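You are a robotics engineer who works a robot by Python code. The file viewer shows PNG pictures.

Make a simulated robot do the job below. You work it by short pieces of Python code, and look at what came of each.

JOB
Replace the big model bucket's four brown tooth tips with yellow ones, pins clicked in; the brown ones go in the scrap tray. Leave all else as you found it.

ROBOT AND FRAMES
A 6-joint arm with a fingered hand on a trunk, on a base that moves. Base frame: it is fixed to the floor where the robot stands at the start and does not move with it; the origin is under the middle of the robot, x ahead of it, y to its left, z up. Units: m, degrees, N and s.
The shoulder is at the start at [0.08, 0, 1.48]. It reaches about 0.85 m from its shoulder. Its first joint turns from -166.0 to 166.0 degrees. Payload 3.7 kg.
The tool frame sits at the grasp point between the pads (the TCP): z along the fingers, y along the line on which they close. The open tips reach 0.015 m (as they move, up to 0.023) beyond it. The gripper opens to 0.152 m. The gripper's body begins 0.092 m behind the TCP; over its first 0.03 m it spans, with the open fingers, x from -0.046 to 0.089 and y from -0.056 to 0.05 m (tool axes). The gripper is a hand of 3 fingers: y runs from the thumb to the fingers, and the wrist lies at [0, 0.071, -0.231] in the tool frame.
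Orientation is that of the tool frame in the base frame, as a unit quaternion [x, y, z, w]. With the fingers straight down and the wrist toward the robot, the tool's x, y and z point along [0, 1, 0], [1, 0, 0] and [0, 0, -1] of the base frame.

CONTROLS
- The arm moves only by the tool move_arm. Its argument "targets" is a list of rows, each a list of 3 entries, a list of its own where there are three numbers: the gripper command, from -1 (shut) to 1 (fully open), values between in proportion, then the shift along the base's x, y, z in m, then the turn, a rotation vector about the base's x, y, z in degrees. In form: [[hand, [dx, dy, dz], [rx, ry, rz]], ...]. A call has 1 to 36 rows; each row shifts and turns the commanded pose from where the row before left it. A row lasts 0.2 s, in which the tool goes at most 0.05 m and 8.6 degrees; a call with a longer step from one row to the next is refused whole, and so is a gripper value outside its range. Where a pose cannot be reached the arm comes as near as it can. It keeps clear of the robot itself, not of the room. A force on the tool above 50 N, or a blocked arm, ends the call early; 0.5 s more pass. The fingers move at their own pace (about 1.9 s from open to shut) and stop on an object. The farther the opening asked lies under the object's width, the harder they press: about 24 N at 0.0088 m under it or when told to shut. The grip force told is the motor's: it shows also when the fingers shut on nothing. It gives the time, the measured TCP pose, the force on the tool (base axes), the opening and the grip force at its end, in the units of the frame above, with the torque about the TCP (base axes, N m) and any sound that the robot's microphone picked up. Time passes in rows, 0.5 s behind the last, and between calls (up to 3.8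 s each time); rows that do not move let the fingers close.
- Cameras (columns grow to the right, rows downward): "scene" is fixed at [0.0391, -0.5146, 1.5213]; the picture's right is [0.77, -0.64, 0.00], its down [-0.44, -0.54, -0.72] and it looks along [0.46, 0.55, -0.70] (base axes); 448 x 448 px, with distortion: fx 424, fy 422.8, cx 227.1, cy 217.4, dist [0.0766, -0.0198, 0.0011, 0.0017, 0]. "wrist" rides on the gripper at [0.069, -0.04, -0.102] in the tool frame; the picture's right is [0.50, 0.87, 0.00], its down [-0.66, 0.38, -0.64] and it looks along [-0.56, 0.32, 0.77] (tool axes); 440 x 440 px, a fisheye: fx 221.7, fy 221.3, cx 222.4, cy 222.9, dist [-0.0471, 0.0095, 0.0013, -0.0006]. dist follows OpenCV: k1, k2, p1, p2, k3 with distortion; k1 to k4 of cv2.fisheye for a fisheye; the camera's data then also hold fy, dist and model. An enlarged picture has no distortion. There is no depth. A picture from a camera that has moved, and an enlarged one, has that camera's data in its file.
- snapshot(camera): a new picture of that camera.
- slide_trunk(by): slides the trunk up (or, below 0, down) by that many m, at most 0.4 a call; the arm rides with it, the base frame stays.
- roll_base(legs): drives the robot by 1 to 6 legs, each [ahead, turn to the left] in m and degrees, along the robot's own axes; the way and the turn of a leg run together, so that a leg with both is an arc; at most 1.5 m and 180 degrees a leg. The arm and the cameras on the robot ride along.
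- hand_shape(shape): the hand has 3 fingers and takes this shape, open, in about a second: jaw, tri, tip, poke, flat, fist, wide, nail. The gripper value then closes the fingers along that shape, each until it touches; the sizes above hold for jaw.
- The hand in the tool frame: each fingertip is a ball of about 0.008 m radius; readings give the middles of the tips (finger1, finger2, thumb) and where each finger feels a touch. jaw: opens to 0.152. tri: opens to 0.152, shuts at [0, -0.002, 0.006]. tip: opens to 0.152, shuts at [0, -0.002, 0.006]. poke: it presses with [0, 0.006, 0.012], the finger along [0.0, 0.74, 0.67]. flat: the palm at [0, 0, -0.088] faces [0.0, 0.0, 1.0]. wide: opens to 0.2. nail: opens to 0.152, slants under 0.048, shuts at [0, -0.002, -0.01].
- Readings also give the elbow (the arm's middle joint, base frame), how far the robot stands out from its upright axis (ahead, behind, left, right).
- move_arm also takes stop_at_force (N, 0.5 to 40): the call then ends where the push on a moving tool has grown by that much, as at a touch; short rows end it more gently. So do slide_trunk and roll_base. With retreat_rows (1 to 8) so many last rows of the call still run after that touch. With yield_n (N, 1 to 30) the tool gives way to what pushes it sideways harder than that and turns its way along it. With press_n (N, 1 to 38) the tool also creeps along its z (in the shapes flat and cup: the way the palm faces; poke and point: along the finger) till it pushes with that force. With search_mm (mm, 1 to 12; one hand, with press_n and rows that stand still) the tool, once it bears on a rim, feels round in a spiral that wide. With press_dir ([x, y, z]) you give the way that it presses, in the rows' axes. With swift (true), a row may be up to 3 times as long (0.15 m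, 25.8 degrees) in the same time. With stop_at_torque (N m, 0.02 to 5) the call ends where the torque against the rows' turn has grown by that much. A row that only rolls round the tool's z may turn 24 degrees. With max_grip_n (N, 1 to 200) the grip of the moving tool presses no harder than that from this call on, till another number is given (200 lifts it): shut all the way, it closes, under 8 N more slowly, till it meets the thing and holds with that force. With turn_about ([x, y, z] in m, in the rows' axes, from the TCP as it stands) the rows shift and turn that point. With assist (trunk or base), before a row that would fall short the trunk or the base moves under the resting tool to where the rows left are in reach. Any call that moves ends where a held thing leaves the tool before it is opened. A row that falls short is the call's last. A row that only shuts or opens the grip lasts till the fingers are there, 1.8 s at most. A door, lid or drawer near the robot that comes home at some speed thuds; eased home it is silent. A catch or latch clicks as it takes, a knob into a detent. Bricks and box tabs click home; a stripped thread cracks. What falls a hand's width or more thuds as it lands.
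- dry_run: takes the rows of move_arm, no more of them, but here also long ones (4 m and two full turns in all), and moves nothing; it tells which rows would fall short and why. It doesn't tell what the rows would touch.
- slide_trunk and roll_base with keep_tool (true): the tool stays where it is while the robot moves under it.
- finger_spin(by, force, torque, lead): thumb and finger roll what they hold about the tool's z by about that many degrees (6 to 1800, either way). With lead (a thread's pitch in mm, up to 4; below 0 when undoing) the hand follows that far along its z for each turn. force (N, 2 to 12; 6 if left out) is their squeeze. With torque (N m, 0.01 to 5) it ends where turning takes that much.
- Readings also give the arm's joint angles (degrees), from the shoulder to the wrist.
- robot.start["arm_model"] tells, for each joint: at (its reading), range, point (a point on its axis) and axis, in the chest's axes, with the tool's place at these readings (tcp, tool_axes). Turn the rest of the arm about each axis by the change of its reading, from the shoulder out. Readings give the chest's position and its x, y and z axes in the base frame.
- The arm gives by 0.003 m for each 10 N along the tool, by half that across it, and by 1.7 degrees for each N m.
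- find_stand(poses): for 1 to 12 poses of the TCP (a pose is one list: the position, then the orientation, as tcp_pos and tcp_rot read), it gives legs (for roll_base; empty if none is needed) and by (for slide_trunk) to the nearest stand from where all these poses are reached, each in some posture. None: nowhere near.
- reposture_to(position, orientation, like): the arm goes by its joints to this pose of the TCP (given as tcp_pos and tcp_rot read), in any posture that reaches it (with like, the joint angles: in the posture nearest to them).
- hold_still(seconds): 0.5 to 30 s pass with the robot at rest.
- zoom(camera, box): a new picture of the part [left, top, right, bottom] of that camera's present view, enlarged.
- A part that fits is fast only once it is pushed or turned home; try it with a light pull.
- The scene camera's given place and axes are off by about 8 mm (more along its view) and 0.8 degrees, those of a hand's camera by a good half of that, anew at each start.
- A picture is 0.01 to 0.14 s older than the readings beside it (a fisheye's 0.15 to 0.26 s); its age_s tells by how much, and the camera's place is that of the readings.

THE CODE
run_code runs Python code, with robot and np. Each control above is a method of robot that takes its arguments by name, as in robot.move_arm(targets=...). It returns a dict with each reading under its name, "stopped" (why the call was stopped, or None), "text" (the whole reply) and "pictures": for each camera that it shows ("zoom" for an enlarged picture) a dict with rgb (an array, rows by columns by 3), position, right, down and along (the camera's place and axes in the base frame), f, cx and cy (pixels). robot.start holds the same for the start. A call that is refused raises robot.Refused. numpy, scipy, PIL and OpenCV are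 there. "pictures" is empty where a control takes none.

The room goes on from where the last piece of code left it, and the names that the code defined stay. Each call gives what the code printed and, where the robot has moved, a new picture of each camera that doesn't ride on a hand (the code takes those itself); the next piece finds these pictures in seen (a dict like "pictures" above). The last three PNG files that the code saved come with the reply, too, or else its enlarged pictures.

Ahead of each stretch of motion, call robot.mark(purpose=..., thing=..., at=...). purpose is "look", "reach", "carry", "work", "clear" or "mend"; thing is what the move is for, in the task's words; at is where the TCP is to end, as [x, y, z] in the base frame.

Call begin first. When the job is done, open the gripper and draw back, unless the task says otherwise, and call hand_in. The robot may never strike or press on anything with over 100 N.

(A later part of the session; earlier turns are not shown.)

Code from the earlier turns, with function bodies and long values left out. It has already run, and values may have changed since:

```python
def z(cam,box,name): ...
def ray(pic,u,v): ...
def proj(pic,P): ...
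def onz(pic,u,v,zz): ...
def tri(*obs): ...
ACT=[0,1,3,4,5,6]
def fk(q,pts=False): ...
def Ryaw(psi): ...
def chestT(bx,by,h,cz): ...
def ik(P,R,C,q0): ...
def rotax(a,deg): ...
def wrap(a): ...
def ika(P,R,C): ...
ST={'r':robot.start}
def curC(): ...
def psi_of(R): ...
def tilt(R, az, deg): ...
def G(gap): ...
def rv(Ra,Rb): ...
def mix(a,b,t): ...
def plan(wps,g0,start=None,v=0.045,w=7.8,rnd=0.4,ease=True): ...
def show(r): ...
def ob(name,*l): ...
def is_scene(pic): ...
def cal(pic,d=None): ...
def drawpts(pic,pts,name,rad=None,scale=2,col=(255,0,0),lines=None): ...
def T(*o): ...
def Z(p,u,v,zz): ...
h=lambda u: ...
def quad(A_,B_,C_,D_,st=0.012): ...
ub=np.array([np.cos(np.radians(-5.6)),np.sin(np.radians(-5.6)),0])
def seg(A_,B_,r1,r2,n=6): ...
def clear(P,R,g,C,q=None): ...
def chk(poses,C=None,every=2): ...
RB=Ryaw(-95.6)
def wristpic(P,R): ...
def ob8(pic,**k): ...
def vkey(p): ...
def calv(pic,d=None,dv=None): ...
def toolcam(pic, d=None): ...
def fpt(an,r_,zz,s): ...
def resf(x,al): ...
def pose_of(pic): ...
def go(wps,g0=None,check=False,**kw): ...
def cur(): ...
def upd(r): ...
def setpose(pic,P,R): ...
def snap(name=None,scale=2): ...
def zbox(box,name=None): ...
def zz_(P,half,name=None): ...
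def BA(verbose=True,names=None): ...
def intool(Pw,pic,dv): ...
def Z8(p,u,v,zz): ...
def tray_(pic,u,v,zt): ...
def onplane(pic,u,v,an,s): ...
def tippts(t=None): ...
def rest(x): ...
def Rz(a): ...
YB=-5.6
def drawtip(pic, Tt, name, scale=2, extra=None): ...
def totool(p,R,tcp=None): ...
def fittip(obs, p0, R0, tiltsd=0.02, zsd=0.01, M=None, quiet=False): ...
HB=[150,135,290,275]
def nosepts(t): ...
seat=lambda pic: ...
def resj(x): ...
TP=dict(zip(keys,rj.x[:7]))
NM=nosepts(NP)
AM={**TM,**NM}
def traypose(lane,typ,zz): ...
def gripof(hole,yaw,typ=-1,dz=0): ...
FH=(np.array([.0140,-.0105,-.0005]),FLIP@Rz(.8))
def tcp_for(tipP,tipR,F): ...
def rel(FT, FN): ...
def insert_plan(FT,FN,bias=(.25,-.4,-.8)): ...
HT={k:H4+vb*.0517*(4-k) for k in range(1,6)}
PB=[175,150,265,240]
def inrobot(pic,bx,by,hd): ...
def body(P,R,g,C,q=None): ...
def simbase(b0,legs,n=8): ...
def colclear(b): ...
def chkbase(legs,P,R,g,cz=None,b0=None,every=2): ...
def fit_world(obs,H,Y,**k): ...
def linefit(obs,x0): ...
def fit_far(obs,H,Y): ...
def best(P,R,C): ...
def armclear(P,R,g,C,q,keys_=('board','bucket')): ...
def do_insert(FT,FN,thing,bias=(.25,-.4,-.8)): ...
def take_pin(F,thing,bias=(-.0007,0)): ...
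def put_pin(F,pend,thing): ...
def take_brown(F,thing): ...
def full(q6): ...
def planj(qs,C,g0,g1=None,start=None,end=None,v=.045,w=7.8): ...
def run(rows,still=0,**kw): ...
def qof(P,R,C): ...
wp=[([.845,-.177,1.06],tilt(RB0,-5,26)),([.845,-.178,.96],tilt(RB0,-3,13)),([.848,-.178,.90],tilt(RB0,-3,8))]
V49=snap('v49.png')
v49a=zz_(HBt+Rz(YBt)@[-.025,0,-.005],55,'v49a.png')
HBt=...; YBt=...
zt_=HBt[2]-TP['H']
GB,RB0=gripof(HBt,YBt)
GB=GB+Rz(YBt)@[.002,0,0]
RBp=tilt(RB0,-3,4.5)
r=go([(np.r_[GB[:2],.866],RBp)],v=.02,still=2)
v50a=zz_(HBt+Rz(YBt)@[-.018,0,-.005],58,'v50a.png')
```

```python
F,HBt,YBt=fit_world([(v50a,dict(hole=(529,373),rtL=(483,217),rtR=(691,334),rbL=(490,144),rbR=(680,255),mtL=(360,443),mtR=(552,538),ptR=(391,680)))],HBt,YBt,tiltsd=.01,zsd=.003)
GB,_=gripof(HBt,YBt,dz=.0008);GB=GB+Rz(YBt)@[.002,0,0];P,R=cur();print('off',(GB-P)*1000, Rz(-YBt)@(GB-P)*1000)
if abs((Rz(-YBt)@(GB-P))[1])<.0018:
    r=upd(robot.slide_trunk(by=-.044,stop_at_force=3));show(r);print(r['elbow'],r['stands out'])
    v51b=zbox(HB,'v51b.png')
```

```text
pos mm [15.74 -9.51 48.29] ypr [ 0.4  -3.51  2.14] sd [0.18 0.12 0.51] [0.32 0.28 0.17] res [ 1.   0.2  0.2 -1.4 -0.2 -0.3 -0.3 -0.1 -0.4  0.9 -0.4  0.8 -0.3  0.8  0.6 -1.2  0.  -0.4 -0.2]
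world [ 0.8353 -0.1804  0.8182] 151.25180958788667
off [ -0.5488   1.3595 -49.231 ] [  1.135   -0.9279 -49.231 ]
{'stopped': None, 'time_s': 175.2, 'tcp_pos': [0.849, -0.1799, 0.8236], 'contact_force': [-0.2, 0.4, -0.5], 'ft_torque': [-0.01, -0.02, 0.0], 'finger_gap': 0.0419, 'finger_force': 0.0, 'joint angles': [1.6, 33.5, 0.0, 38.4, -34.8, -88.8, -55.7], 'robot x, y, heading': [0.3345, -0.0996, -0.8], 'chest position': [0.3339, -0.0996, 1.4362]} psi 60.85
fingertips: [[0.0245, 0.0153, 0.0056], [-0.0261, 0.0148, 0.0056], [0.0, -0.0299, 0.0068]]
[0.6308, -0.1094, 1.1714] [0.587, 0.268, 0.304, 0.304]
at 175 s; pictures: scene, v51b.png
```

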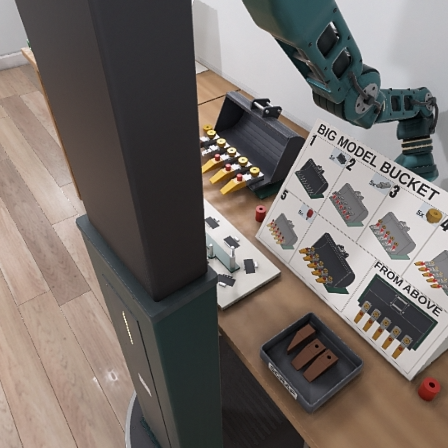

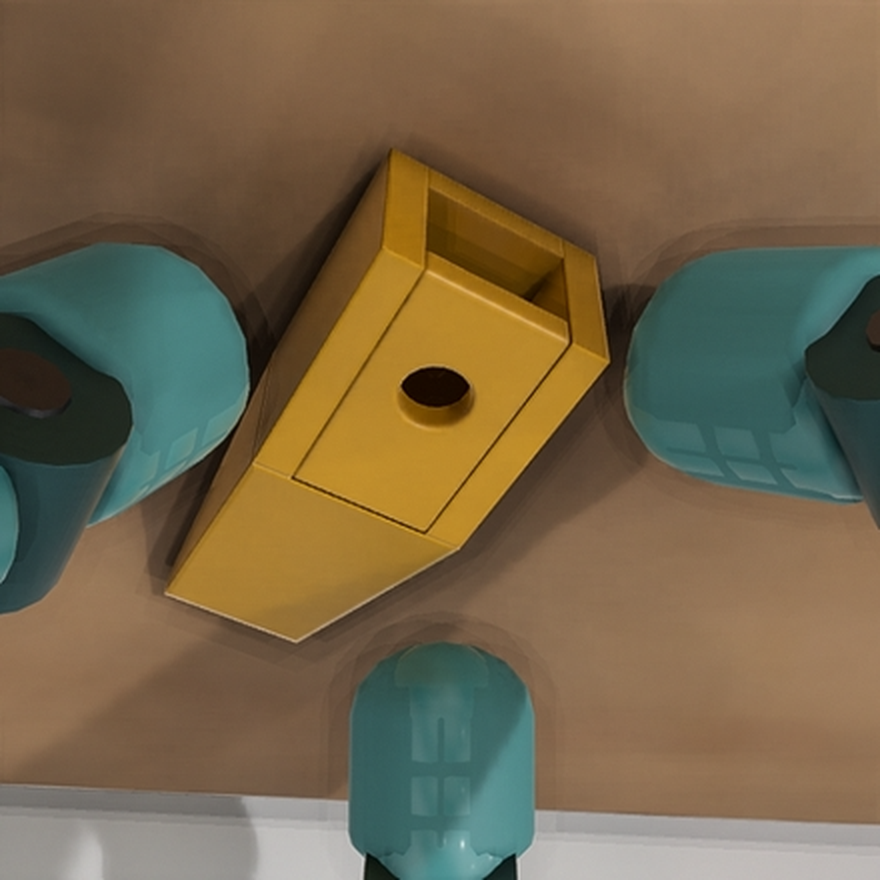

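```python
F,HBt,YBt=fit_world([(v51b,dict(hole=(436,398),rtL=(384,247),rtR=(610,361),rbL=(392,148),rbR=(595,255),mtL=(253,460),mtR=(460,549),ptL=(164,594),ptR=(298,642)))],HBt,YBt,tiltsd=.01,zsd=.003)
GB,_=gripof(HBt,YBt,dz=.0003);GB=GB+Rz(YBt)@[.002,0,0];P,R=cur();d=GB-P;print(d*1000)
r=upd(robot.move_arm(targets=[[ST['g'],(d/5).tolist(),[0,0,0]]]*5,stop_at_force=2));show(r)
r=upd(robot.move_arm(targets=[[-1,[0,0,.0003 if r['stopped'] else 0],[0,0,0]]],max_grip_n=16));ST['g']=-1;show(r)
robot.mark(purpose='carry',thing='yellow tip to the second tooth',at=(HT[2]-ub*.05).tolist())
if '-,' not in r['text'].split('touch:')[-1].split('\n')[0].replace('[-','[') and r['finger_gap']>.02:
    r=upd(robot.slide_trunk(by=.043));show(r)
v52b=zbox(HB,'v52b.png')
```

```text
pos mm [12.16 -7.42  6.26] ypr [ 0.42 -3.38  2.06] sd [0.18 0.11 0.36] [0.28 0.2  0.14] res [ 0.3 -0.2 -0.3 -0.3 -0.  -0.3  0.2 -0.5 -0.   0.4  0.3  2.  -0.5  0.2  0.6 -0.7 -0.5 -0.   0.1 -0.6  0.6]
world [ 0.8353 -0.1804  0.8163] 151.26006285551622
[ 0.4402  1.3749 -7.4955]
{'stopped': "stopped in row 5: the force on the tool changed by as much as was asked; the commanded pose now lies on the row's line, as far along as the tool got", 'time_s': 176.9, 'tcp_pos': [0.8511, -0.178, 0.8175], 'contact_force': [-0.2, -0.4, 0.8], 'ft_torque': [0.0, 0.03, 0.0], 'finger_gap': 0.045, 'finger_force': 0.0, 'joint angles': [1.4, 35.2, 0.0, 33.3, -34.9, -86.1, -53.6], 'robot x, y, heading': [0.3345, -0.0996, -0.8], 'chest position': [0.3339, -0.0995, 1.4363]} psi 60.96
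fingertips: [[0.0253, 0.014, 0.0055], [-0.0261, 0.0148, 0.0056], [0.0003, -0.0302, 0.0064]] | joints allow a turn about the tool's z of: [10.0, -100.0] | stopped in row 5: the force on the tool changed by as much as was asked; the commanded pose now lies on the row's line, as far along as the tool got
{'stopped': None, 'time_s': 178.0, 'tcp_pos': [0.8512, -0.1781, 0.8177], 'contact_force': [0.6, 0.2, 0.4], 'ft_torque': [-0.04, 0.03, 0.02], 'finger_gap': 0.0288, 'finger_force': 15.9, 'joint angles': [1.4, 35.2, 0.0, 33.4, -34.9, -86.1, -53.6], 'robot x, y, heading': [0.3345, -0.0996, -0.8], 'chest position': [0.3339, -0.0995, 1.4363]} psi 60.85
fingertips: [[0.0144, 0.0087, 0.0038], [-0.0139, 0.008, 0.0031], [-0.0003, -0.0252, 0.0077]] | touch: [[0.0144, 0.0019, 0.0062], [-0.0139, 0.0017, 0.0062], [-0.0005, -0.021, 0.0062]] | joints allow a turn about the tool's z of: [10.0, -100.0]
{'stopped': None, 'time_s': 179.2, 'tcp_pos': [0.8525, -0.1776, 0.8592], 'contact_force': [-0.1, -0.2, -0.4], 'ft_torque': [0.01, -0.05, -0.01], 'finger_gap': 0.0292, 'finger_force': 15.7, 'joint angles': [1.4, 35.1, 0.0, 33.7, -34.8, -86.3, -53.7], 'robot x, y, heading': [0.3345, -0.0996, -0.8], 'chest position': [0.333, -0.099, 1.4787]} psi 60.85
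fingertips: [[0.013, 0.0069, 0.0038], [-0.0125, 0.0069, 0.0044], [0.0001, -0.0263, 0.0062]] | touch: [[0.0134, 0.0014, 0.0057], [-0.0125, 0.002, 0.0067], [0.0004, -0.021, 0.0053]]
at 179 s; pictures: scene, v52b.png
```

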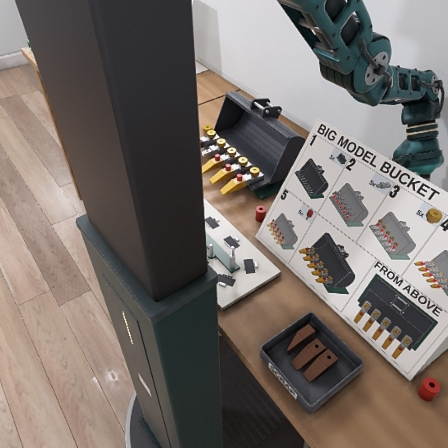

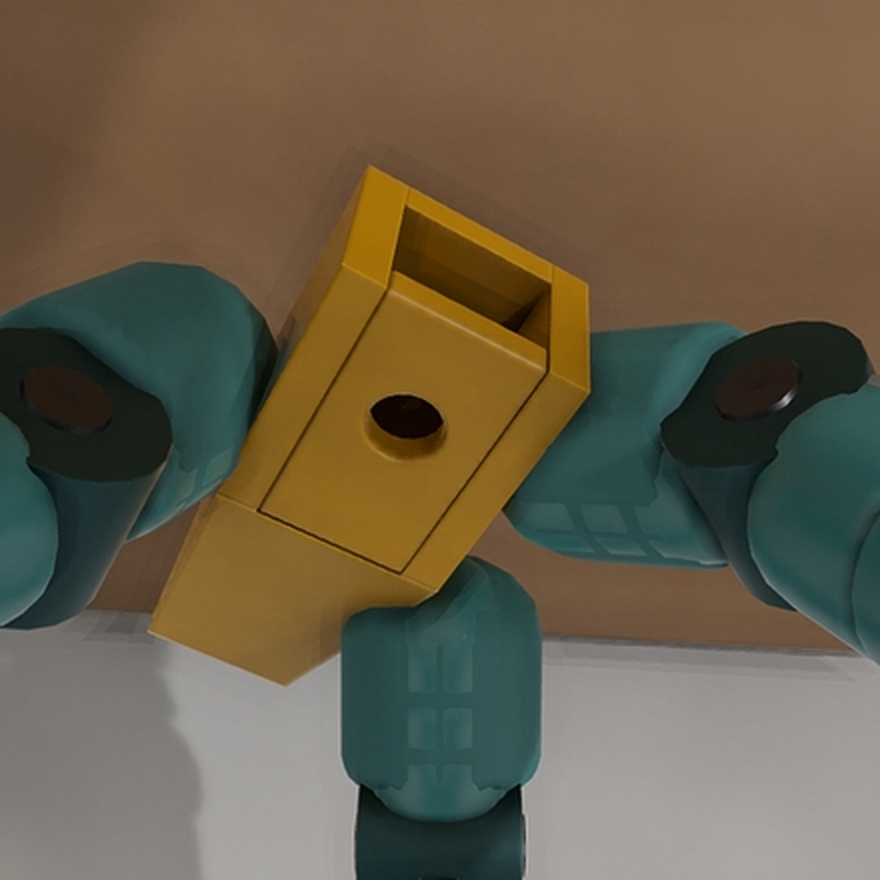

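```python
FT=fittip([(v52b,dict(hole=(405,428),rtL=(343,263),rtR=(590,391),rbL=(370,165),rbR=(588,282),mtL=(218,492),mtR=(437,593),ptL=(148,631),ptR=(285,687)))],*FH,tiltsd=.1)
P,R=cur();b0=ST['r']['robot x, y, heading']
Ph,Rh=np.array([.84,-.165,1.165]),tilt(Ryaw(52),-8,52)
wpu=[([.845,-.178,.96],tilt(RB0,-3,14)),([.843,-.177,1.06],tilt(RB0,-5,29)),(Ph,Rh)]
go(wpu,check=2)
legs3=[[-.215,-74],[-.115,0],[0,74.5]]
C3,Pw,Rw=chkbase(legs3,Ph,Rh,-.6)
Ppre,Rpre=tcp_for(HT[2]-ub*.037,Rz(YB),FT);print(Ppre,psi_of(Rpre),Rpre[:,2])
qa=qof(Pw,Rw,C3);qb=qof(Ppre+[-.01,0,.07],Rpre,C3);qc=qof(Ppre,Rpre,C3);print(qa,qb,qc)
rows,poses=planj([qa,[-8,0,128,-5,-105,20],qb,qc],C3,-.6,start=(Pw,Rw),end=(Ppre,Rpre));chk(poses,C3)
```

```text
pos mm [ 12.61 -10.54  -1.48] ypr [ 1.61 -2.96 -2.44] sd [0.17 0.11 0.32] [0.29 0.19 0.13] res [ 0.6 -0.4 -0.1 -0.   0.1 -0.1  0.1 -0.1 -0.1  0.8 -0.8  0.8 -0.  -0.8 -0.2 -0.1  0.4  0.  -0.4  0.5 -0.1]
0 [ 0.851 -0.178  0.884] psi 61 D 0.574 (21, [1, 29, 52, -35, -94, -59]) [(0.024, 'wall', 'palm'), (0.049, 'board', 'fore')]
2 [ 0.845 -0.178  0.973] psi 61 D 0.487 (8, [1, 18, 87, -37, -107, -68]) [(0.042, 'wall', 'finger'), (0.049, 'board', 'cam')]
4 [ 0.843 -0.176  1.061] psi 63 D 0.402 (3, [0, 13, 112, -40, -112, -70]) [(0.049, 'board', 'cam'), (0.058, 'wall', 'finger')]
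6 [ 0.841 -0.169  1.132] psi 62 D 0.338 (1, [-2, 10, 127, -42, -114, -65]) [(0.071, 'board', 'cam'), (0.078, 'wall', 'finger')]
8 [ 0.84  -0.165  1.165] psi 62 D 0.313 (1, [-4, 10, 133, -43, -114, -61]) [(0.079, 'wall', 'finger'), (0.085, 'board', 'cam')]
9 every row is in reach
fingertips at the last pose, as now bent (base frame): [[0.838, -0.153, 1.158], [0.85, -0.168, 1.175], [0.832, -0.187, 1.152]]
q [  -5.    9.  133.  -43. -114.  -61.]
[ 0.334 -0.1   -0.8  ] (np.float64(0.023), np.float64(0.288)) [ 0.84  -0.165  1.165] 62 [(0.07, 'wall', 'finger'), (0.085, 'board', 'cam')]
[  0.282  -0.09  -19.3  ] (np.float64(0.057), np.float64(0.285)) [ 0.74  -0.313  1.165] 44 [(0.08, 'board', 'cam'), (0.163, 'wall', 'finger')]
[  0.235  -0.065 -37.8  ] (np.float64(0.062), np.float64(0.27)) [ 0.599 -0.421  1.165] 25 [(0.089, 'board', 'finger'), (0.232, 'stand', 'fore')]
[  0.198  -0.025 -56.3  ] (np.float64(0.061), np.float64(0.243)) [ 0.431 -0.479  1.165] 7 [(0.211, 'board', 'finger'), (0.253, 'stand', 'fore')]
[  0.176   0.023 -74.8  ] (np.float64(0.052), np.float64(0.205)) [ 0.252 -0.481  1.165] -12 [(0.28, 'stand', 'fore'), (0.349, 'board', 'finger')]
[  0.168   0.051 -74.8  ] (np.float64(0.061), np.float64(0.182)) [ 0.245 -0.453  1.165] -12 [(0.279, 'stand', 'fore'), (0.356, 'board', 'finger')]
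[  0.161   0.079 -74.8  ] (np.float64(0.07), np.float64(0.161)) [ 0.237 -0.425  1.165] -12 [(0.277, 'stand', 'fore'), (0.364, 'board', 'finger')]
[  0.153   0.107 -74.8  ] (np.float64(0.079), np.float64(0.14)) [ 0.23  -0.397  1.165] -12 [(0.276, 'stand', 'fore'), (0.372, 'board', 'finger')]
[  0.146   0.134 -74.8  ] (np.float64(0.088), np.float64(0.12)) [ 0.222 -0.37   1.165] -12 [(0.277, 'stand', 'fore'), (0.379, 'board', 'finger')]
[  0.146   0.134 -56.175] (np.float64(0.122), np.float64(0.12)) [ 0.379 -0.319  1.165] 7 [(0.25, 'stand', 'fore'), (0.26, 'board', 'finger')]
[  0.146   0.134 -37.55 ] (np.float64(0.162), np.float64(0.12)) [ 0.512 -0.221  1.165] 26 [(0.153, 'board', 'finger'), (0.234, 'stand', 'fore')]
[  0.146   0.134 -18.925] (np.float64(0.205), np.float64(0.12)) [ 0.606 -0.085  1.165] 44 [(0.095, 'board', 'finger'), (0.228, 'stand', 'fore')]
[ 0.146  0.134 -0.3  ] (np.float64(0.223), np.float64(0.12)) [0.652 0.073 1.165] 63 [(0.116, 'board', 'finger'), (0.194, 'bucket', 'finger')]
[0.5523 0.265  0.8513] -97.21353555174623 [-0.0472  0.0473 -0.9978]
[  -4.7007    9.3665  133.3894  -43.4491 -113.9651  -60.6695] [ -9.2769   3.9363  95.3579  41.1824 -88.4025 110.1342] [ -9.0078   7.0231  76.1397  42.6482 -76.5408  99.0829]
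0 [0.655 0.079 1.163] psi 62 D 0.312 (2, [-5, 8, 133, -41, -113, -55]) [(0.118, 'board', 'finger'), (0.189, 'bucket', 'finger')]
2 [0.661 0.099 1.153] psi 55 D 0.314 (3, [-6, 5, 133, -32, -112, -36]) [(0.124, 'board', 'finger'), (0.175, 'bucket', 'finger')]
4 [0.662 0.114 1.139] psi 43 D 0.319 (5, [-7, 3, 132, -23, -110, -18]) [(0.135, 'board', 'finger'), (0.158, 'bucket', 'finger')]
6 [0.66  0.126 1.123] psi 20 D 0.326 (7, [-7, 1, 130, -15, -108, 0]) [(0.137, 'bucket', 'finger'), (0.147, 'board', 'finger')]
8 [0.658 0.136 1.108] psi -13 D 0.333 (9, [-8, 0, 128, -7, -106, 16]) [(0.12, 'bucket', 'finger'), (0.142, 'board', 'finger')]
10 [0.656 0.147 1.091] psi -41 D 0.342 (11, [-8, 0, 126, 1, -104, 31]) [(0.105, 'bucket', 'finger'), (0.142, 'board', 'finger')]
12 [0.648 0.159 1.067] psi -57 D 0.354 (13, [-8, 0, 124, 8, -102, 46]) [(0.091, 'bucket', 'finger'), (0.149, 'board', 'finger')]
14 [0.635 0.174 1.04 ] psi -66 D 0.368 (15, [-9, 1, 120, 15, -100, 61]) [(0.086, 'bucket', 'finger'), (0.165, 'board', 'finger')]
16 [0.617 0.192 1.011] psi -73 D 0.383 (17, [-9, 1, 116, 22, -98, 74]) [(0.079, 'bucket', 'finger'), (0.188, 'board', 'finger')]
18 [0.595 0.213 0.985] psi -80 D 0.401 (19, [-9, 2, 112, 28, -96, 87]) [(0.091, 'bucket', 'finger'), (0.185, 'stand', 'finger')]
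20 [0.57  0.237 0.96 ] psi -87 D 0.421 (21, [-9, 2, 107, 35, -94, 99]) [(0.1, 'bucket', 'finger'), (0.174, 'stand', 'finger')]
22 [0.546 0.261 0.932] psi -96 D 0.451 (25, [-9, 4, 98, 40, -90, 109]) [(0.101, 'bucket', 'cam'), (0.172, 'stand', 'finger')]
24 [0.549 0.267 0.864] psi -98 D 0.511 (36, [-9, 6, 80, 43, -79, 102]) [(0.061, 'bucket', 'cam'), (0.154, 'stand', 'finger')]
25 [0.552 0.265 0.851] psi -97 D 0.52 (38, [-9, 7, 76, 43, -77, 99]) [(0.059, 'bucket', 'cam'), (0.15, 'stand', 'finger')]
at 179 s; pictures: scene
```

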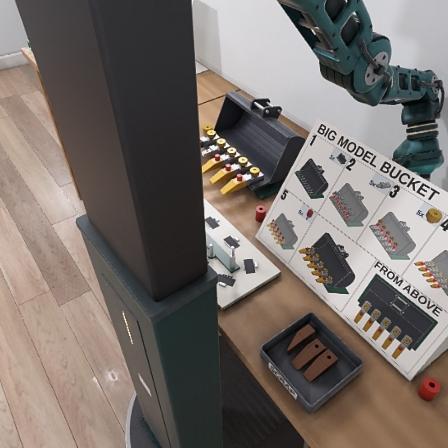

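```python
Rh=tilt(Ryaw(52),-8,55)
wpu=[([.845,-.178,.96],tilt(RB0,-3,14)),([.843,-.177,1.06],tilt(RB0,-5,30)),([.845,-.165,1.165],Rh)]
r=go(wpu)
if not r['stopped'] and r['finger_gap']>.02:
    r=upd(robot.roll_base(legs=legs3));show(r)
    C3=curC();qa=np.array(r['joint angles'])[ACT];qb=qof(Ppre+[-.01,0,.07],Rpre,C3);qc=qof(Ppre,Rpre,C3)
    rows,poses=planj([qa,[-8,0,128,-5,-105,20],qb,qc],C3,-1,end=(Ppre,Rpre));chk(poses,C3,every=4)
    t=robot.dry_run(targets=rows)['text'];print(t[:200])
    v53b=zbox(HB,'v53b.png')
```

```text
{'stopped': None, 'time_s': 181.7, 'tcp_pos': [0.8439, -0.1631, 1.1654], 'contact_force': [0.0, -0.1, -0.1], 'ft_torque': [0.01, 0.05, 0.0], 'finger_gap': 0.0301, 'finger_force': 16.3, 'joint angles': [-5.0, 8.2, 0.0, 132.9, -43.0, -110.8, -57.5], 'robot x, y, heading': [0.3345, -0.0996, -0.8], 'chest position': [0.3326, -0.099, 1.4788]} psi 63.48
fingertips: [[0.0134, 0.0081, 0.0028], [-0.0125, 0.0069, 0.0044], [0.0001, -0.0263, 0.0062]] | touch: [[0.0131, 0.0022, 0.0045], [-0.0126, 0.0019, 0.0059], [0.0, -0.0211, 0.0066]] | joints allow a turn about the tool's z of: [0.0, -110.0]
rest [ 0.8439 -0.1631  1.1654] [ 0.11  0.3  -0.06]
{'stopped': None, 'time_s': 190.0, 'tcp_pos': [0.6552, 0.0782, 1.165], 'contact_force': [0.0, 0.4, -0.2], 'ft_torque': [-0.02, -0.01, -0.01], 'finger_gap': 0.0301, 'finger_force': 15.6, 'joint angles': [-4.9, 8.1, 0.0, 132.9, -42.9, -110.5, -57.4], 'robot x, y, heading': [0.1387, 0.1351, 0.1], 'chest position': [0.1408, 0.1347, 1.4794]} psi 64.5
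fingertips: [[0.0134, 0.0081, 0.0028], [-0.0125, 0.0069, 0.0044], [0.0001, -0.0263, 0.0062]] | touch: [[0.013, 0.0026, 0.0044], [-0.0117, 0.0013, 0.0063], [0.0004, -0.0212, 0.006]]
0 [0.657 0.085 1.163] psi 63 D 0.316 (5, [-5, 7, 132, -40, -110, -52]) [(0.128, 'board', 'finger'), (0.196, 'bucket', 'finger')]
4 [0.661 0.121 1.139] psi 44 D 0.322 (7, [-7, 2, 131, -23, -108, -16]) [(0.146, 'board', 'finger'), (0.163, 'bucket', 'finger')]
8 [0.654 0.143 1.107] psi -14 D 0.335 (10, [-8, 0, 128, -7, -105, 16]) [(0.129, 'bucket', 'finger'), (0.153, 'board', 'finger')]
12 [0.643 0.163 1.066] psi -56 D 0.355 (13, [-8, 0, 123, 8, -102, 47]) [(0.098, 'bucket', 'finger'), (0.158, 'board', 'finger')]
16 [0.612 0.194 1.011] psi -73 D 0.385 (16, [-8, 1, 116, 22, -99, 74]) [(0.09, 'bucket', 'finger'), (0.194, 'board', 'finger')]
20 [0.568 0.237 0.96 ] psi -87 D 0.425 (21, [-8, 3, 106, 35, -94, 99]) [(0.105, 'bucket', 'finger'), (0.177, 'stand', 'finger')]
24 [0.549 0.267 0.864] psi -98 D 0.515 (36, [-8, 7, 78, 43, -79, 102]) [(0.061, 'bucket', 'cam'), (0.158, 'stand', 'finger')]
25 [0.552 0.265 0.851] psi -97 D 0.524 (39, [-8, 8, 75, 43, -76, 99]) [(0.059, 'bucket', 'cam'), (0.155, 'stand', 'finger')]
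every row is in reach
fingertips at the last pose, as now bent (base frame): [[0.563, 0.256, 0.848], [0.537, 0.261, 0.848], [0.554, 0.292, 0.847]]
at 190 s; pictures: scene, v53b.png
```

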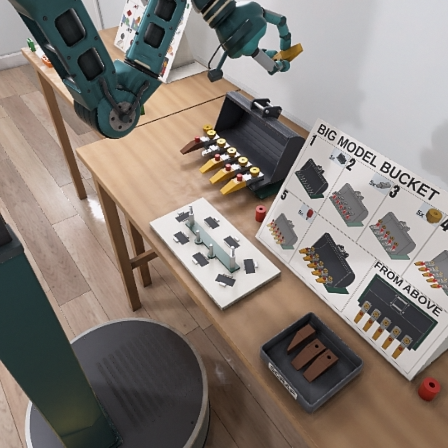

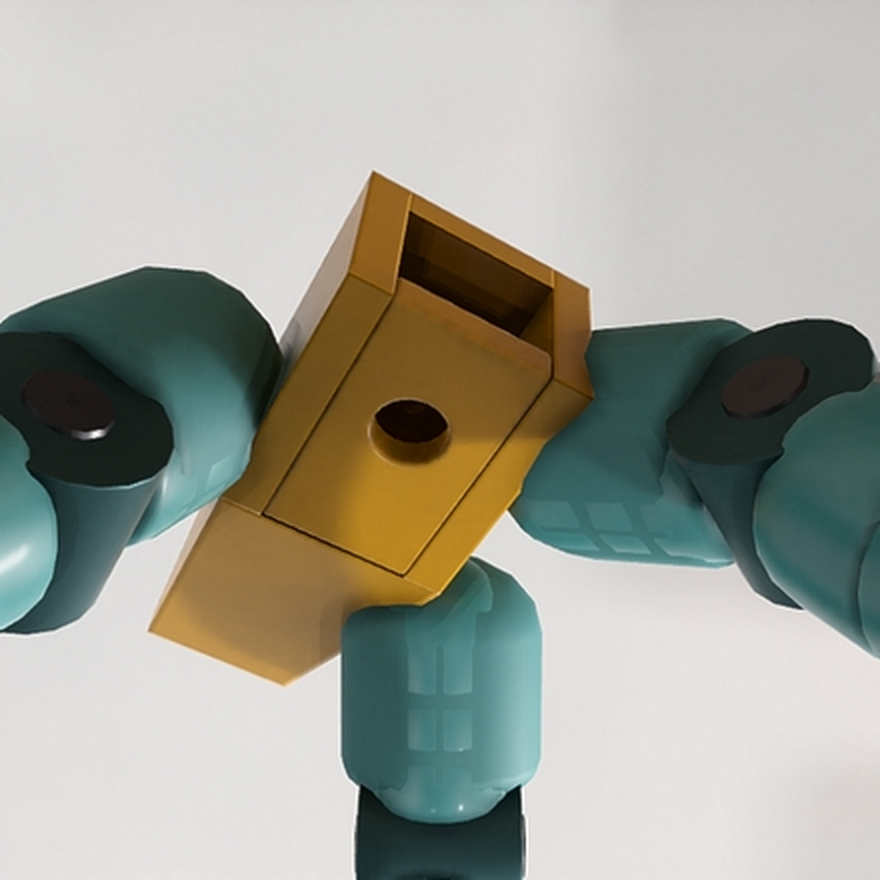

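```python
r=run(rows,still=2)
v54a=zbox([165,90,315,240],'v54a.png');v54b=zbox(HB,'v54b.png')
```

```text
{'stopped': None, 'time_s': 196.1, 'tcp_pos': [0.5508, 0.2654, 0.8525], 'contact_force': [0.4, -0.6, -0.3], 'ft_torque': [0.01, 0.0, 0.01], 'finger_gap': 0.0308, 'finger_force': 15.9, 'joint angles': [-8.2, 7.8, 0.0, 75.5, 42.8, -77.0, 98.8], 'robot x, y, heading': [0.1387, 0.1351, 0.1], 'chest position': [0.1411, 0.1347, 1.4794]} psi -96.83
mean force: [0.35, 0.62, -0.48] | fingertips: [[0.0134, 0.0081, 0.0028], [-0.0119, 0.0063, 0.0031], [0.0001, -0.0263, 0.0062]] | touch: [[0.0125, 0.0021, 0.0043], [-0.012, 0.0018, 0.0056], [-0.0001, -0.021, 0.0057]] | joints allow a turn about the tool's z of: [50.0, -290.0]
at 196 s; pictures: scene, v54a.png, v54b.png
```

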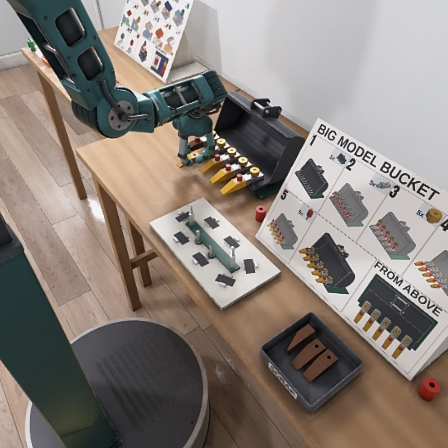

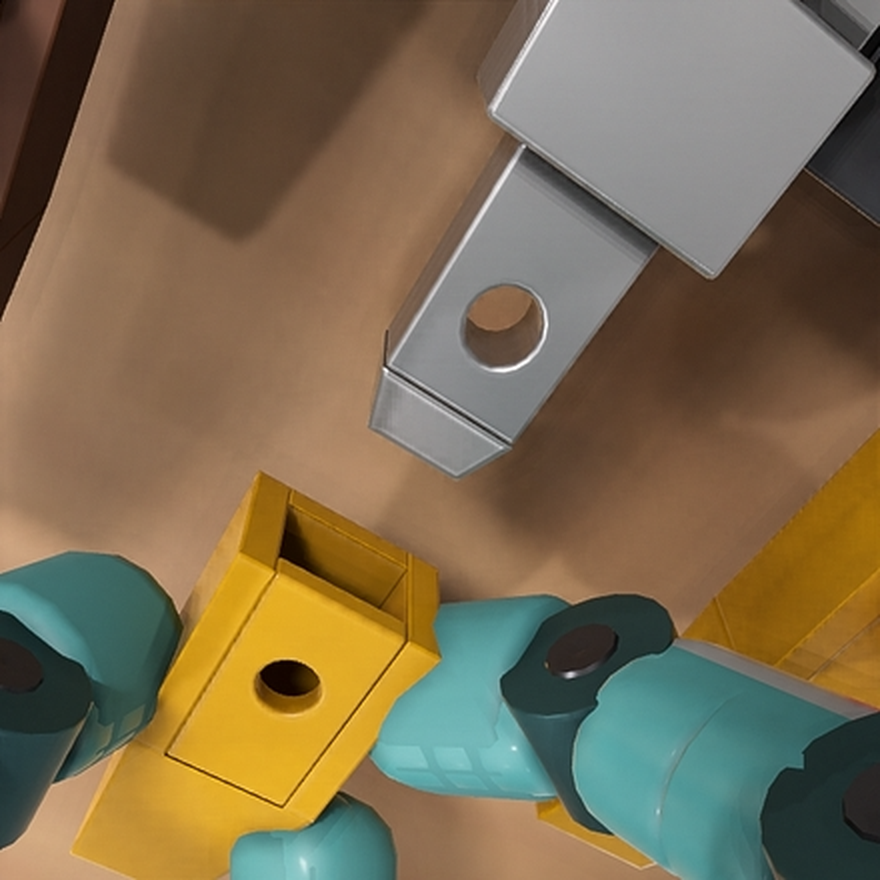

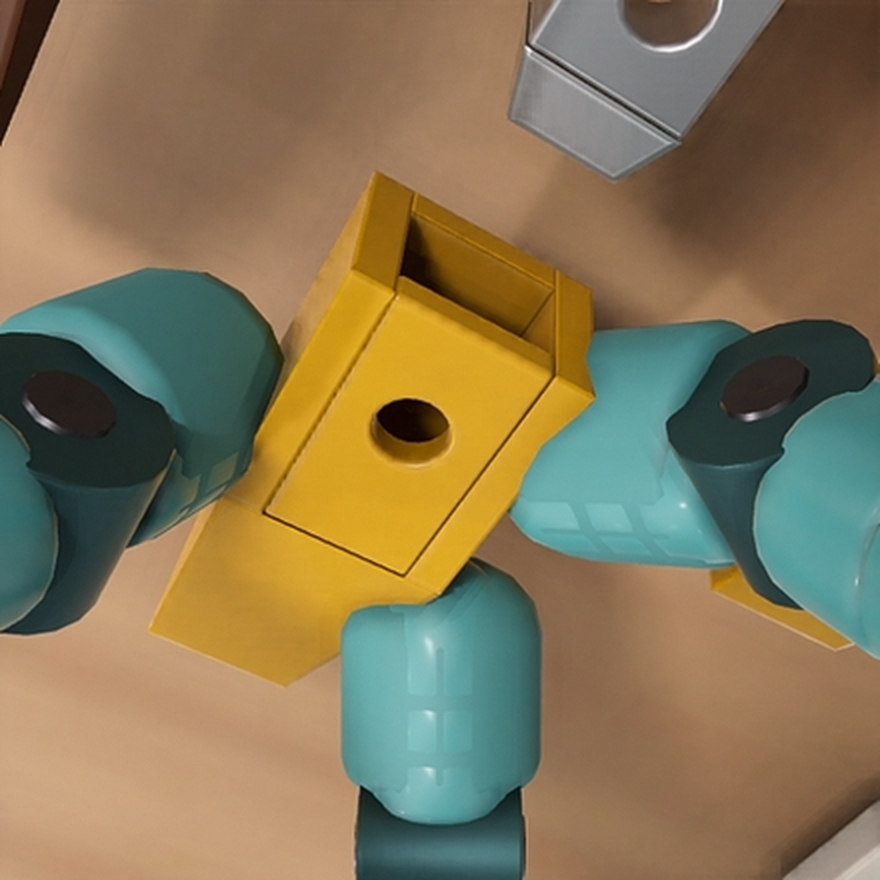

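```python
FT=fittip([(v54b,dict(hole=(411,433),rtL=(352,269),rtR=(595,396),rbL=(376,170),rbR=(591,287),mtL=(221,497),mtR=(440,596),ptL=(149,630),ptR=(285,687))),
 (v54a,dict(hole=(288,687),rtL=(241,552),rtR=(442,658),rbL=(262,470),rbR=(438,570),ptL=(72,853)))],*FT,tiltsd=.1)
p0,R0=totool(HT[2],Rz(YB));print(p0*1000)
FN=fittip([(v54a,dict(bL=(490,112),bR=(713,279),cR=(875,70),nh=(504,328),nL=(387,363),nR=(513,444),kL=(369,427),kR=(459,478))),(v54b,dict(nL=(529,43),nR=(682,140),kL=(510,119),kR=(616,181)))],p0,R0,tiltsd=.005,zsd=.0015,M=NM)
rel(FT,FN)
r,ax=do_insert(FT,FN,'yellow tip onto the second tooth',bias=(.25,-.4,-.4))
v55b=zbox(HB,'v55b.png')
```

```text
pos mm [12.29 -9.79 -1.21] ypr [ 1.05 -3.01 -2.09] sd [0.14 0.09 0.27] [0.25 0.16 0.11] res [ 0.5 -0.6 -0.3  0.1  0.3  0.6  0.5 -0.   0.5  1.2  0.7 -0.5  0.1 -0.9 -0.3  0.6  0.4  0.2  0.6  0.2 -1.3  0.2 -0.5  0.2 -1.3  0.1  0.1 -0.8 -0.9
 -0.4  0.1  0.   0. ]
[ 51.1963 -10.9702  -2.3456]
pos mm [ 51.33 -11.12  -2.23] ypr [ 0.51 -3.03 -2.52] sd [0.05 0.07 0.21] [0.28 0.25 0.16] res [ 0.2  1.5  1.2 -0.2  0.  -0.2 -0.8 -0.4 -0.6  0.6  0.2 -0.2  1.   0.2 -1.1  1.  -0.1 -0.7  0.3 -1.2  0.2 -0.4 -0.7  0.3 -0.4 -0.1  0.1]
tip hole mm [-39.04  -1.03   1.  ] mouth off (y,z) [-27.72  -0.85   1.  ] ypr [ 0.55 -0.    0.46]
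corr [ 0.1191  1.0749 -1.0382] [-0.7498 -0.3953 -0.2981]
{'stopped': None, 'time_s': 199.2, 'tcp_pos': [0.5905, 0.2624, 0.8518], 'contact_force': [-2.5, 1.0, 1.6], 'ft_torque': [0.03, 0.01, 0.02], 'finger_gap': 0.0308, 'finger_force': 16.3, 'joint angles': [-7.2, 15.4, 0.0, 64.7, 42.5, -75.1, 96.2], 'robot x, y, heading': [0.1386, 0.1351, 0.1], 'chest position': [0.1396, 0.1339, 1.4788]} psi -97.15
fingertips: [[0.0134, 0.0081, 0.0028], [-0.0119, 0.0063, 0.0031], [0.0001, -0.0263, 0.0062]] | touch: [[0.0131, 0.0021, 0.0054], [-0.0123, 0.0014, 0.0051], [0.0005, -0.0212, 0.0057]] | joints allow a turn about the tool's z of: [60.0, -70.0]
left -0.000788266155524594
at 199 s; pictures: scene, v55b.png
```

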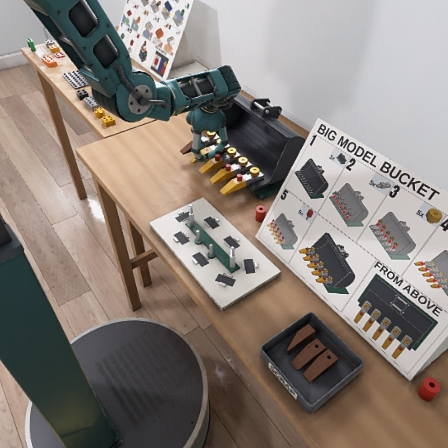

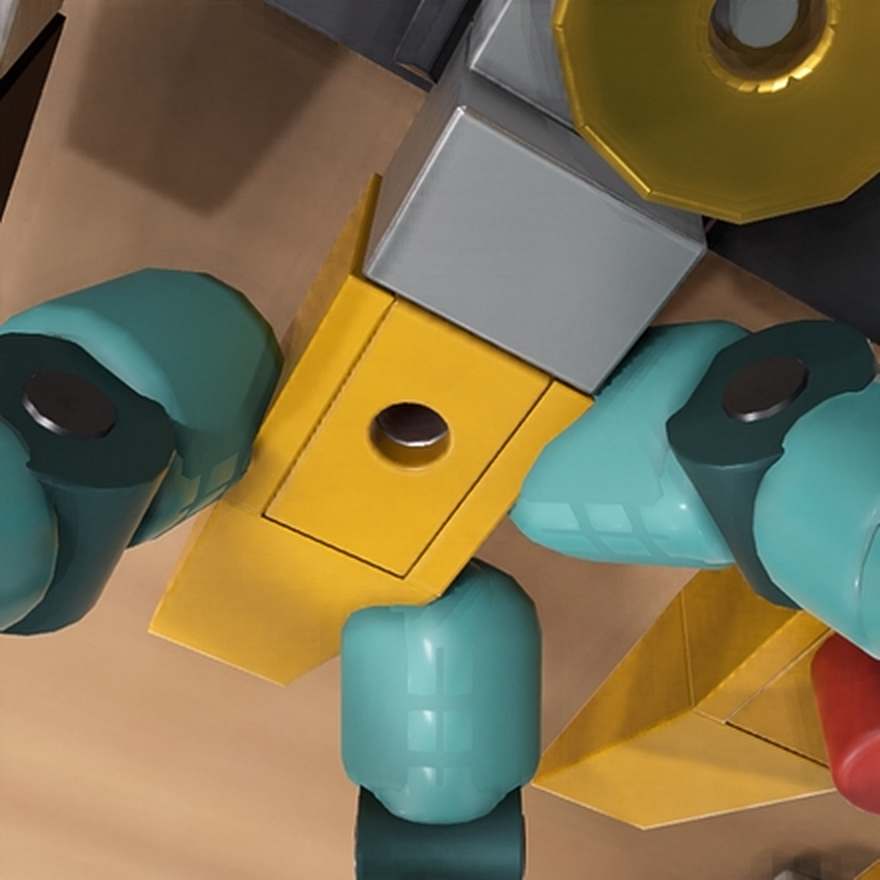

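```python
P,R=cur()
robot.mark(purpose='clear',thing='yellow tip on the second tooth',at=(P+[0,0,.04]).tolist())
r=upd(robot.move_arm(targets=[[G(.042),(-ax*.0006).tolist(),[0,0,0]],[G(.042),[0,0,0],[0,0,0]],[G(.042),[0,0,0],[0,0,0]]],max_grip_n=200));ST['g']=G(.042);show(r)
PG1=HT[1]+[0,0,.0168]
robot.mark(purpose='reach',thing='pin of the first tooth',at=PG1.tolist())
P,R=cur()
wp=[(P+[0,0,.05],R),(PG1+[-.002,-.003,.034],RB,G(.025)),(PG1+[0,0,.016],RB,G(.025))]
rows,poses=plan(wp,ST['g'],v=.025);chk(poses,every=2)
go(wp,v=.025,still=2)
v56a=zz_(HT[1]+[0,0,.008],45,'v56a.png')
```

```text
{'stopped': None, 'time_s': 200.7, 'tcp_pos': [0.5924, 0.2634, 0.8501], 'contact_force': [-0.4, 0.8, 0.2], 'ft_torque': [0.0, 0.0, 0.03], 'finger_gap': 0.0409, 'finger_force': 0.0, 'joint angles': [-7.3, 15.5, 0.0, 64.5, 42.5, -74.8, 96.1], 'robot x, y, heading': [0.1387, 0.1351, 0.1], 'chest position': [0.1418, 0.1353, 1.4783]} psi -97.15
mean force: [0.08, -0.09, -0.35] | fingertips: [[0.0244, 0.0138, 0.0063], [-0.0245, 0.0145, 0.0059], [-0.0003, -0.0282, 0.0058]] | joints allow a turn about the tool's z of: [60.0, -70.0]
0 [0.592 0.263 0.862] psi -97 D 0.54 (38, [-7, 15, 68, 42, -77, 98]) [(0.021, 'bucket', 'cam'), (0.145, 'small', 'finger')]
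2 [0.595 0.274 0.899] psi -97 D 0.515 (33, [-9, 14, 78, 40, -82, 105]) [(0.04, 'bucket', 'cam'), (0.157, 'small', 'finger')]
4 [0.605 0.314 0.903] psi -96 D 0.522 (37, [-16, 16, 75, 38, -78, 108]) [(0.043, 'bucket', 'cam'), (0.133, 'small', 'finger')]
6 [0.608 0.322 0.885] psi -96 D 0.537 (42, [-17, 18, 70, 38, -73, 106]) [(0.031, 'bucket', 'cam'), (0.119, 'small', 'finger')]
{'stopped': None, 'time_s': 202.7, 'tcp_pos': [0.6088, 0.3209, 0.885], 'contact_force': [0.6, 0.4, -0.6], 'ft_torque': [0.0, -0.01, 0.03], 'finger_gap': 0.0244, 'finger_force': 0.0, 'joint angles': [-16.5, 17.7, 0.0, 69.5, 38.5, -73.3, 105.6], 'robot x, y, heading': [0.1387, 0.1351, 0.1], 'chest position': [0.1417, 0.1355, 1.4783]} psi -95.62
mean force: [-0.12, -0.13, -0.52] | fingertips: [[0.0185, 0.0097, 0.0054], [-0.0165, 0.0096, 0.0048], [0.0, -0.021, 0.0065]] | joints allow a turn about the tool's z of: [50.0, -80.0]
rest [0.6088 0.3209 0.885 ] [ 0.22 -0.24 -0.02]
at 203 s; pictures: scene, v56a.png
```

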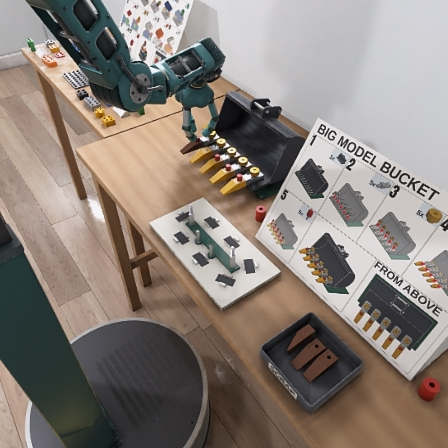

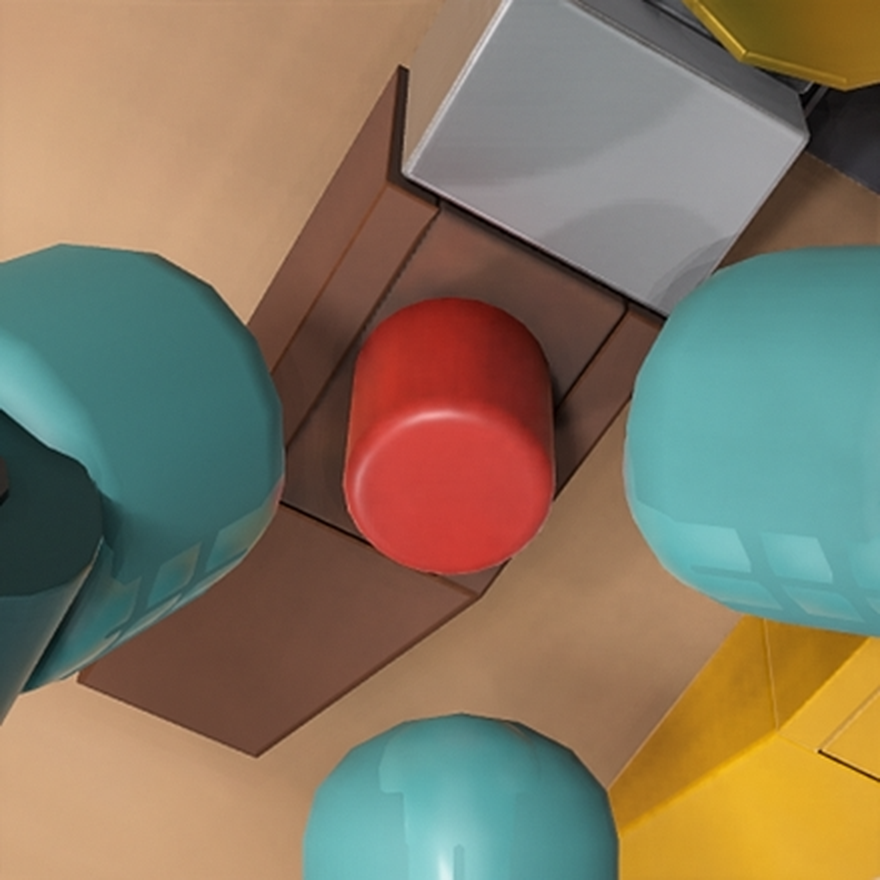

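```python
p0,R0=totool(HT[1],Rz(YB));print(p0*1000)
F=fittip([(v56a,dict(bL=(404,172),cR=(809,139),rtL=(387,180),rbL=(399,64),mtR=(479,596),ptR=(256,758),ptL=(76,681),pin=(449,495)))],p0,R0,tiltsd=.005,zsd=.001,M=AM)
r=take_pin(F,'pin of the first tooth')
if r and not r['stopped']:
    robot.mark(purpose='carry',thing='pin to the second tooth',at=(HT[2]+[0,0,.045]).tolist())
    P2,R2=cur()
    go([((P2+HT[2]+[0,0,.045])/2+[0,0,.006],R2),(HT[2]+[0.0005,0,.045],R2)],v=.02,still=2)
    v57a=zbox([175,140,265,230],'v57a.png')
```

```text
[-0.959  -0.5451 32.4992]
pos mm [-0.34 -0.77 33.3 ] ypr [ 0.04 -0.59 -0.15] sd [0.17 0.1  0.32] [0.19 0.15 0.11] res [ 1.2  0.7 -0.1 -2.7  0.1  0.1  0.2  1.1  0.6  0.9 -0.4 -0.3 -0.4  0.2 -1.4 -0.7  0.3  2.8  0.8]
{'stopped': None, 'time_s': 203.9, 'tcp_pos': [0.6081, 0.3221, 0.8705], 'contact_force': [-0.5, -0.4, -0.1], 'ft_torque': [-0.01, 0.05, -0.04], 'finger_gap': 0.0244, 'finger_force': 0.1, 'joint angles': [-16.7, 18.3, 0.0, 64.9, 39.2, -70.1, 103.2], 'robot x, y, heading': [0.1387, 0.1351, 0.1], 'chest position': [0.1417, 0.1353, 1.4783]} psi -95.73
fingertips: [[0.0185, 0.0097, 0.0054], [-0.0165, 0.0096, 0.0048], [0.0, -0.021, 0.0065]] | joints allow a turn about the tool's z of: [50.0, -60.0]
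rest [0.6081 0.3221 0.8705] [-0.11  0.01 -0.11]
{'stopped': None, 'time_s': 205.3, 'tcp_pos': [0.6082, 0.3222, 0.8677], 'contact_force': [0.6, -0.2, 0.8], 'ft_torque': [0.03, 0.0, -0.03], 'finger_gap': 0.0091, 'finger_force': 23.8, 'joint angles': [-16.7, 18.3, 0.0, 64.7, 39.3, -70.0, 103.1], 'robot x, y, heading': [0.1387, 0.1351, 0.1], 'chest position': [0.1416, 0.1353, 1.4782]} psi -95.5
mean force: [-0.25, -0.03, 0.63] | fingertips: [[0.0112, 0.0069, 0.0057], [-0.0091, 0.0048, 0.0058], [0.0006, -0.011, 0.0048]] | touch: [[0.0073, 0.0047, 0.0055], [-0.0044, 0.0026, 0.0057], [0.0006, -0.0059, 0.0044]] | joints allow a turn about the tool's z of: [50.0, -60.0]
{'stopped': None, 'time_s': 207.0, 'tcp_pos': [0.6064, 0.322, 0.8926], 'contact_force': [-0.3, -0.1, -1.6], 'ft_torque': [-0.01, -0.02, -0.03], 'finger_gap': 0.0092, 'finger_force': 24.3, 'joint angles': [-16.7, 17.1, 0.0, 72.0, 38.1, -74.7, 107.0], 'robot x, y, heading': [0.1387, 0.1351, 0.1], 'chest position': [0.1414, 0.1352, 1.4783]} psi -95.5
fingertips: [[0.0112, 0.0069, 0.0057], [-0.0091, 0.0048, 0.0058], [0.0006, -0.011, 0.0048]] | touch: [[0.0069, 0.0046, 0.0062], [-0.0047, 0.0034, 0.006], [0.0018, -0.0059, 0.005]] | joints allow a turn about the tool's z of: [50.0, -100.0] | heard: pop
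{'stopped': None, 'time_s': 208.7, 'tcp_pos': [0.6039, 0.2711, 0.8985], 'contact_force': [0.0, 0.5, 0.2], 'ft_torque': [-0.01, -0.02, 0.0], 'finger_gap': 0.0093, 'finger_force': 24.5, 'joint angles': [-9.5, 14.5, 0.0, 77.0, 38.8, -81.2, 102.9], 'robot x, y, heading': [0.1387, 0.1351, 0.1], 'chest position': [0.1418, 0.1352, 1.4783]} psi -95.5
mean force: [-0.16, 0.17, -0.17] | fingertips: [[0.0105, 0.0062, 0.0058], [-0.0091, 0.0048, 0.0058], [0.0006, -0.011, 0.0048]] | touch: [[0.0061, 0.0045, 0.0054], [-0.0053, 0.0024, 0.0058], [0.0009, -0.0063, 0.0051]] | joints allow a turn about the tool's z of: [60.0, -90.0]
rest [0.6039 0.2711 0.8985] [-0.33  0.25 -0.  ]
at 209 s; pictures: scene, v57a.png
```

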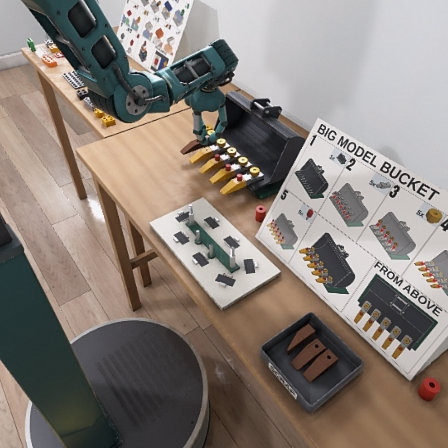

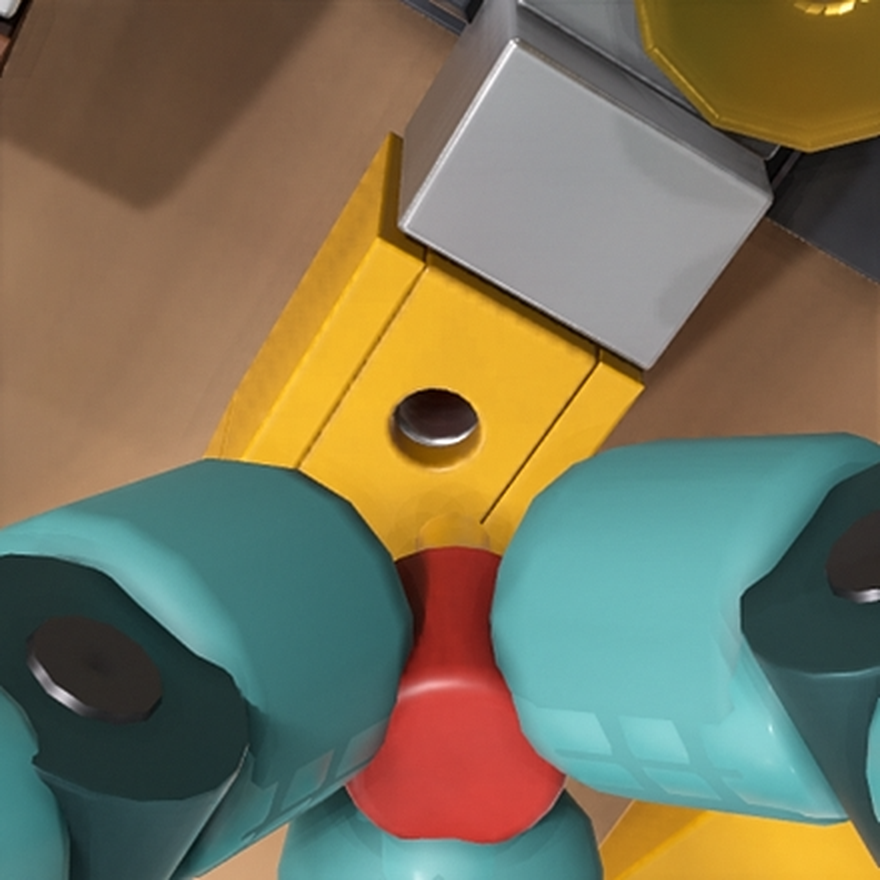

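```python
p0,R0=totool(HT[2],Rz(YB));print(p0*1000)
F=fittip([(v57a,dict(hole=(435,429),rtL=(379,235),rtR=(644,385),rbL=(391,131),bL=(400,226),bR=(647,371),cL=(515,38),cR=(774,202)))],p0,R0,tiltsd=.005,zsd=.001,M=AM)
pend=tray_(v57a,454,542,.0283);print(pend,np.mean(ST['r']['fingertips'],0))
def put_pin(F,pend,thing,bias=(.0004,-.0002)):
    off=F[0][:2]-pend[:2]-bias;print('off',off*1000)
    P,R=cur();Pe=P+R@[off[0],off[1],F[0][2]-.0162]
    robot.mark(purpose='work',thing=thing,at=Pe.tolist())
    n=F[0][2]-.0162+.005-.005-.010
    rows=[[-1,(R@[off[0],off[1],.005]).tolist(),[0,0,0]]]+[[-1,(R@[0,0,n/5]).tolist(),[0,0,0]]]*5+[[-1,(R@[0,0,.002]).tolist(),[0,0,0]]]*5
    r=upd(robot.move_arm(targets=rows,stop_at_force=14));show(r);print('left',cur()[0][2]-Pe[2])
    if 'snap' not in r['text'] and 'click' not in r['text']: return False
    f=max(r['contact_force'][2],0);up=(f+2.3)*.00052
    r=upd(robot.move_arm(targets=[[-1,[0,0,up*k],[0,0,0]] for k in(.4,.3,.15,.08,.07)]+[[-1,[0,0,0],[0,0,0]]]*3));show(r)
    return 'pop' not in r['text'] and r['mean force'][2]<-1.2
ok=put_pin(F,pend,'pin into the second tooth');print(ok)
v58a=zbox(PB,'v58a.png')
```

```text
[-0.8245  0.8847 46.0018]
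pos mm [ 0.02 -0.99 44.63] ypr [-1.47 -0.55  0.14] sd [0.18 0.13 0.44] [0.24 0.34 0.24] res [ 0.2 -0.2  1.4 -0.9  0.4  1.1 -0.3  1.5 -0.7  0.7 -1.2  0.1  1.5 -0.5 -1.2 -1.7  0.1  1.9 -1.4]
[0.0011 0.0002 0.0283] [0.0007 0.     0.0055]
off [-1.4738 -0.9938]
{'stopped': None, 'time_s': 211.4, 'tcp_pos': [0.602, 0.2714, 0.8687], 'contact_force': [-0.7, -0.7, 7.4], 'ft_torque': [-0.06, 0.02, 0.01], 'finger_gap': 0.0097, 'finger_force': 23.6, 'joint angles': [-9.7, 15.3, 0.0, 69.1, 39.7, -75.6, 98.4], 'robot x, y, heading': [0.1387, 0.1351, 0.1], 'chest position': [0.1394, 0.1325, 1.4791]} psi -95.5
fingertips: [[0.0111, 0.0065, 0.0045], [-0.0091, 0.0048, 0.0058], [0.0006, -0.011, 0.0048]] | touch: [[0.0067, 0.0038, 0.0049], [-0.0046, 0.0025, 0.0057], [0.0007, -0.0065, 0.0049]] | joints allow a turn about the tool's z of: [60.0, -90.0] | heard: snap
left -0.0013701973990948302
{'stopped': None, 'time_s': 213.6, 'tcp_pos': [0.6021, 0.2716, 0.8704], 'contact_force': [-0.8, -0.4, -1.8], 'ft_torque': [-0.03, -0.03, 0.0], 'finger_gap': 0.0097, 'finger_force': 24.3, 'joint angles': [-9.7, 15.1, 0.0, 69.7, 39.6, -76.0, 98.8], 'robot x, y, heading': [0.1387, 0.1351, 0.1], 'chest position': [0.1409, 0.135, 1.4781]} psi -95.5
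mean force: [-0.16, -0.14, -2.16] | fingertips: [[0.0111, 0.0065, 0.0045], [-0.0091, 0.0048, 0.0058], [0.0006, -0.011, 0.0048]] | touch: [[0.0075, 0.0047, 0.0059], [-0.0047, 0.0025, 0.0064], [0.0, -0.006, 0.0049]] | joints allow a turn about the tool's z of: [60.0, -290.0]
True
at 214 s; pictures: scene, v58a.png
```

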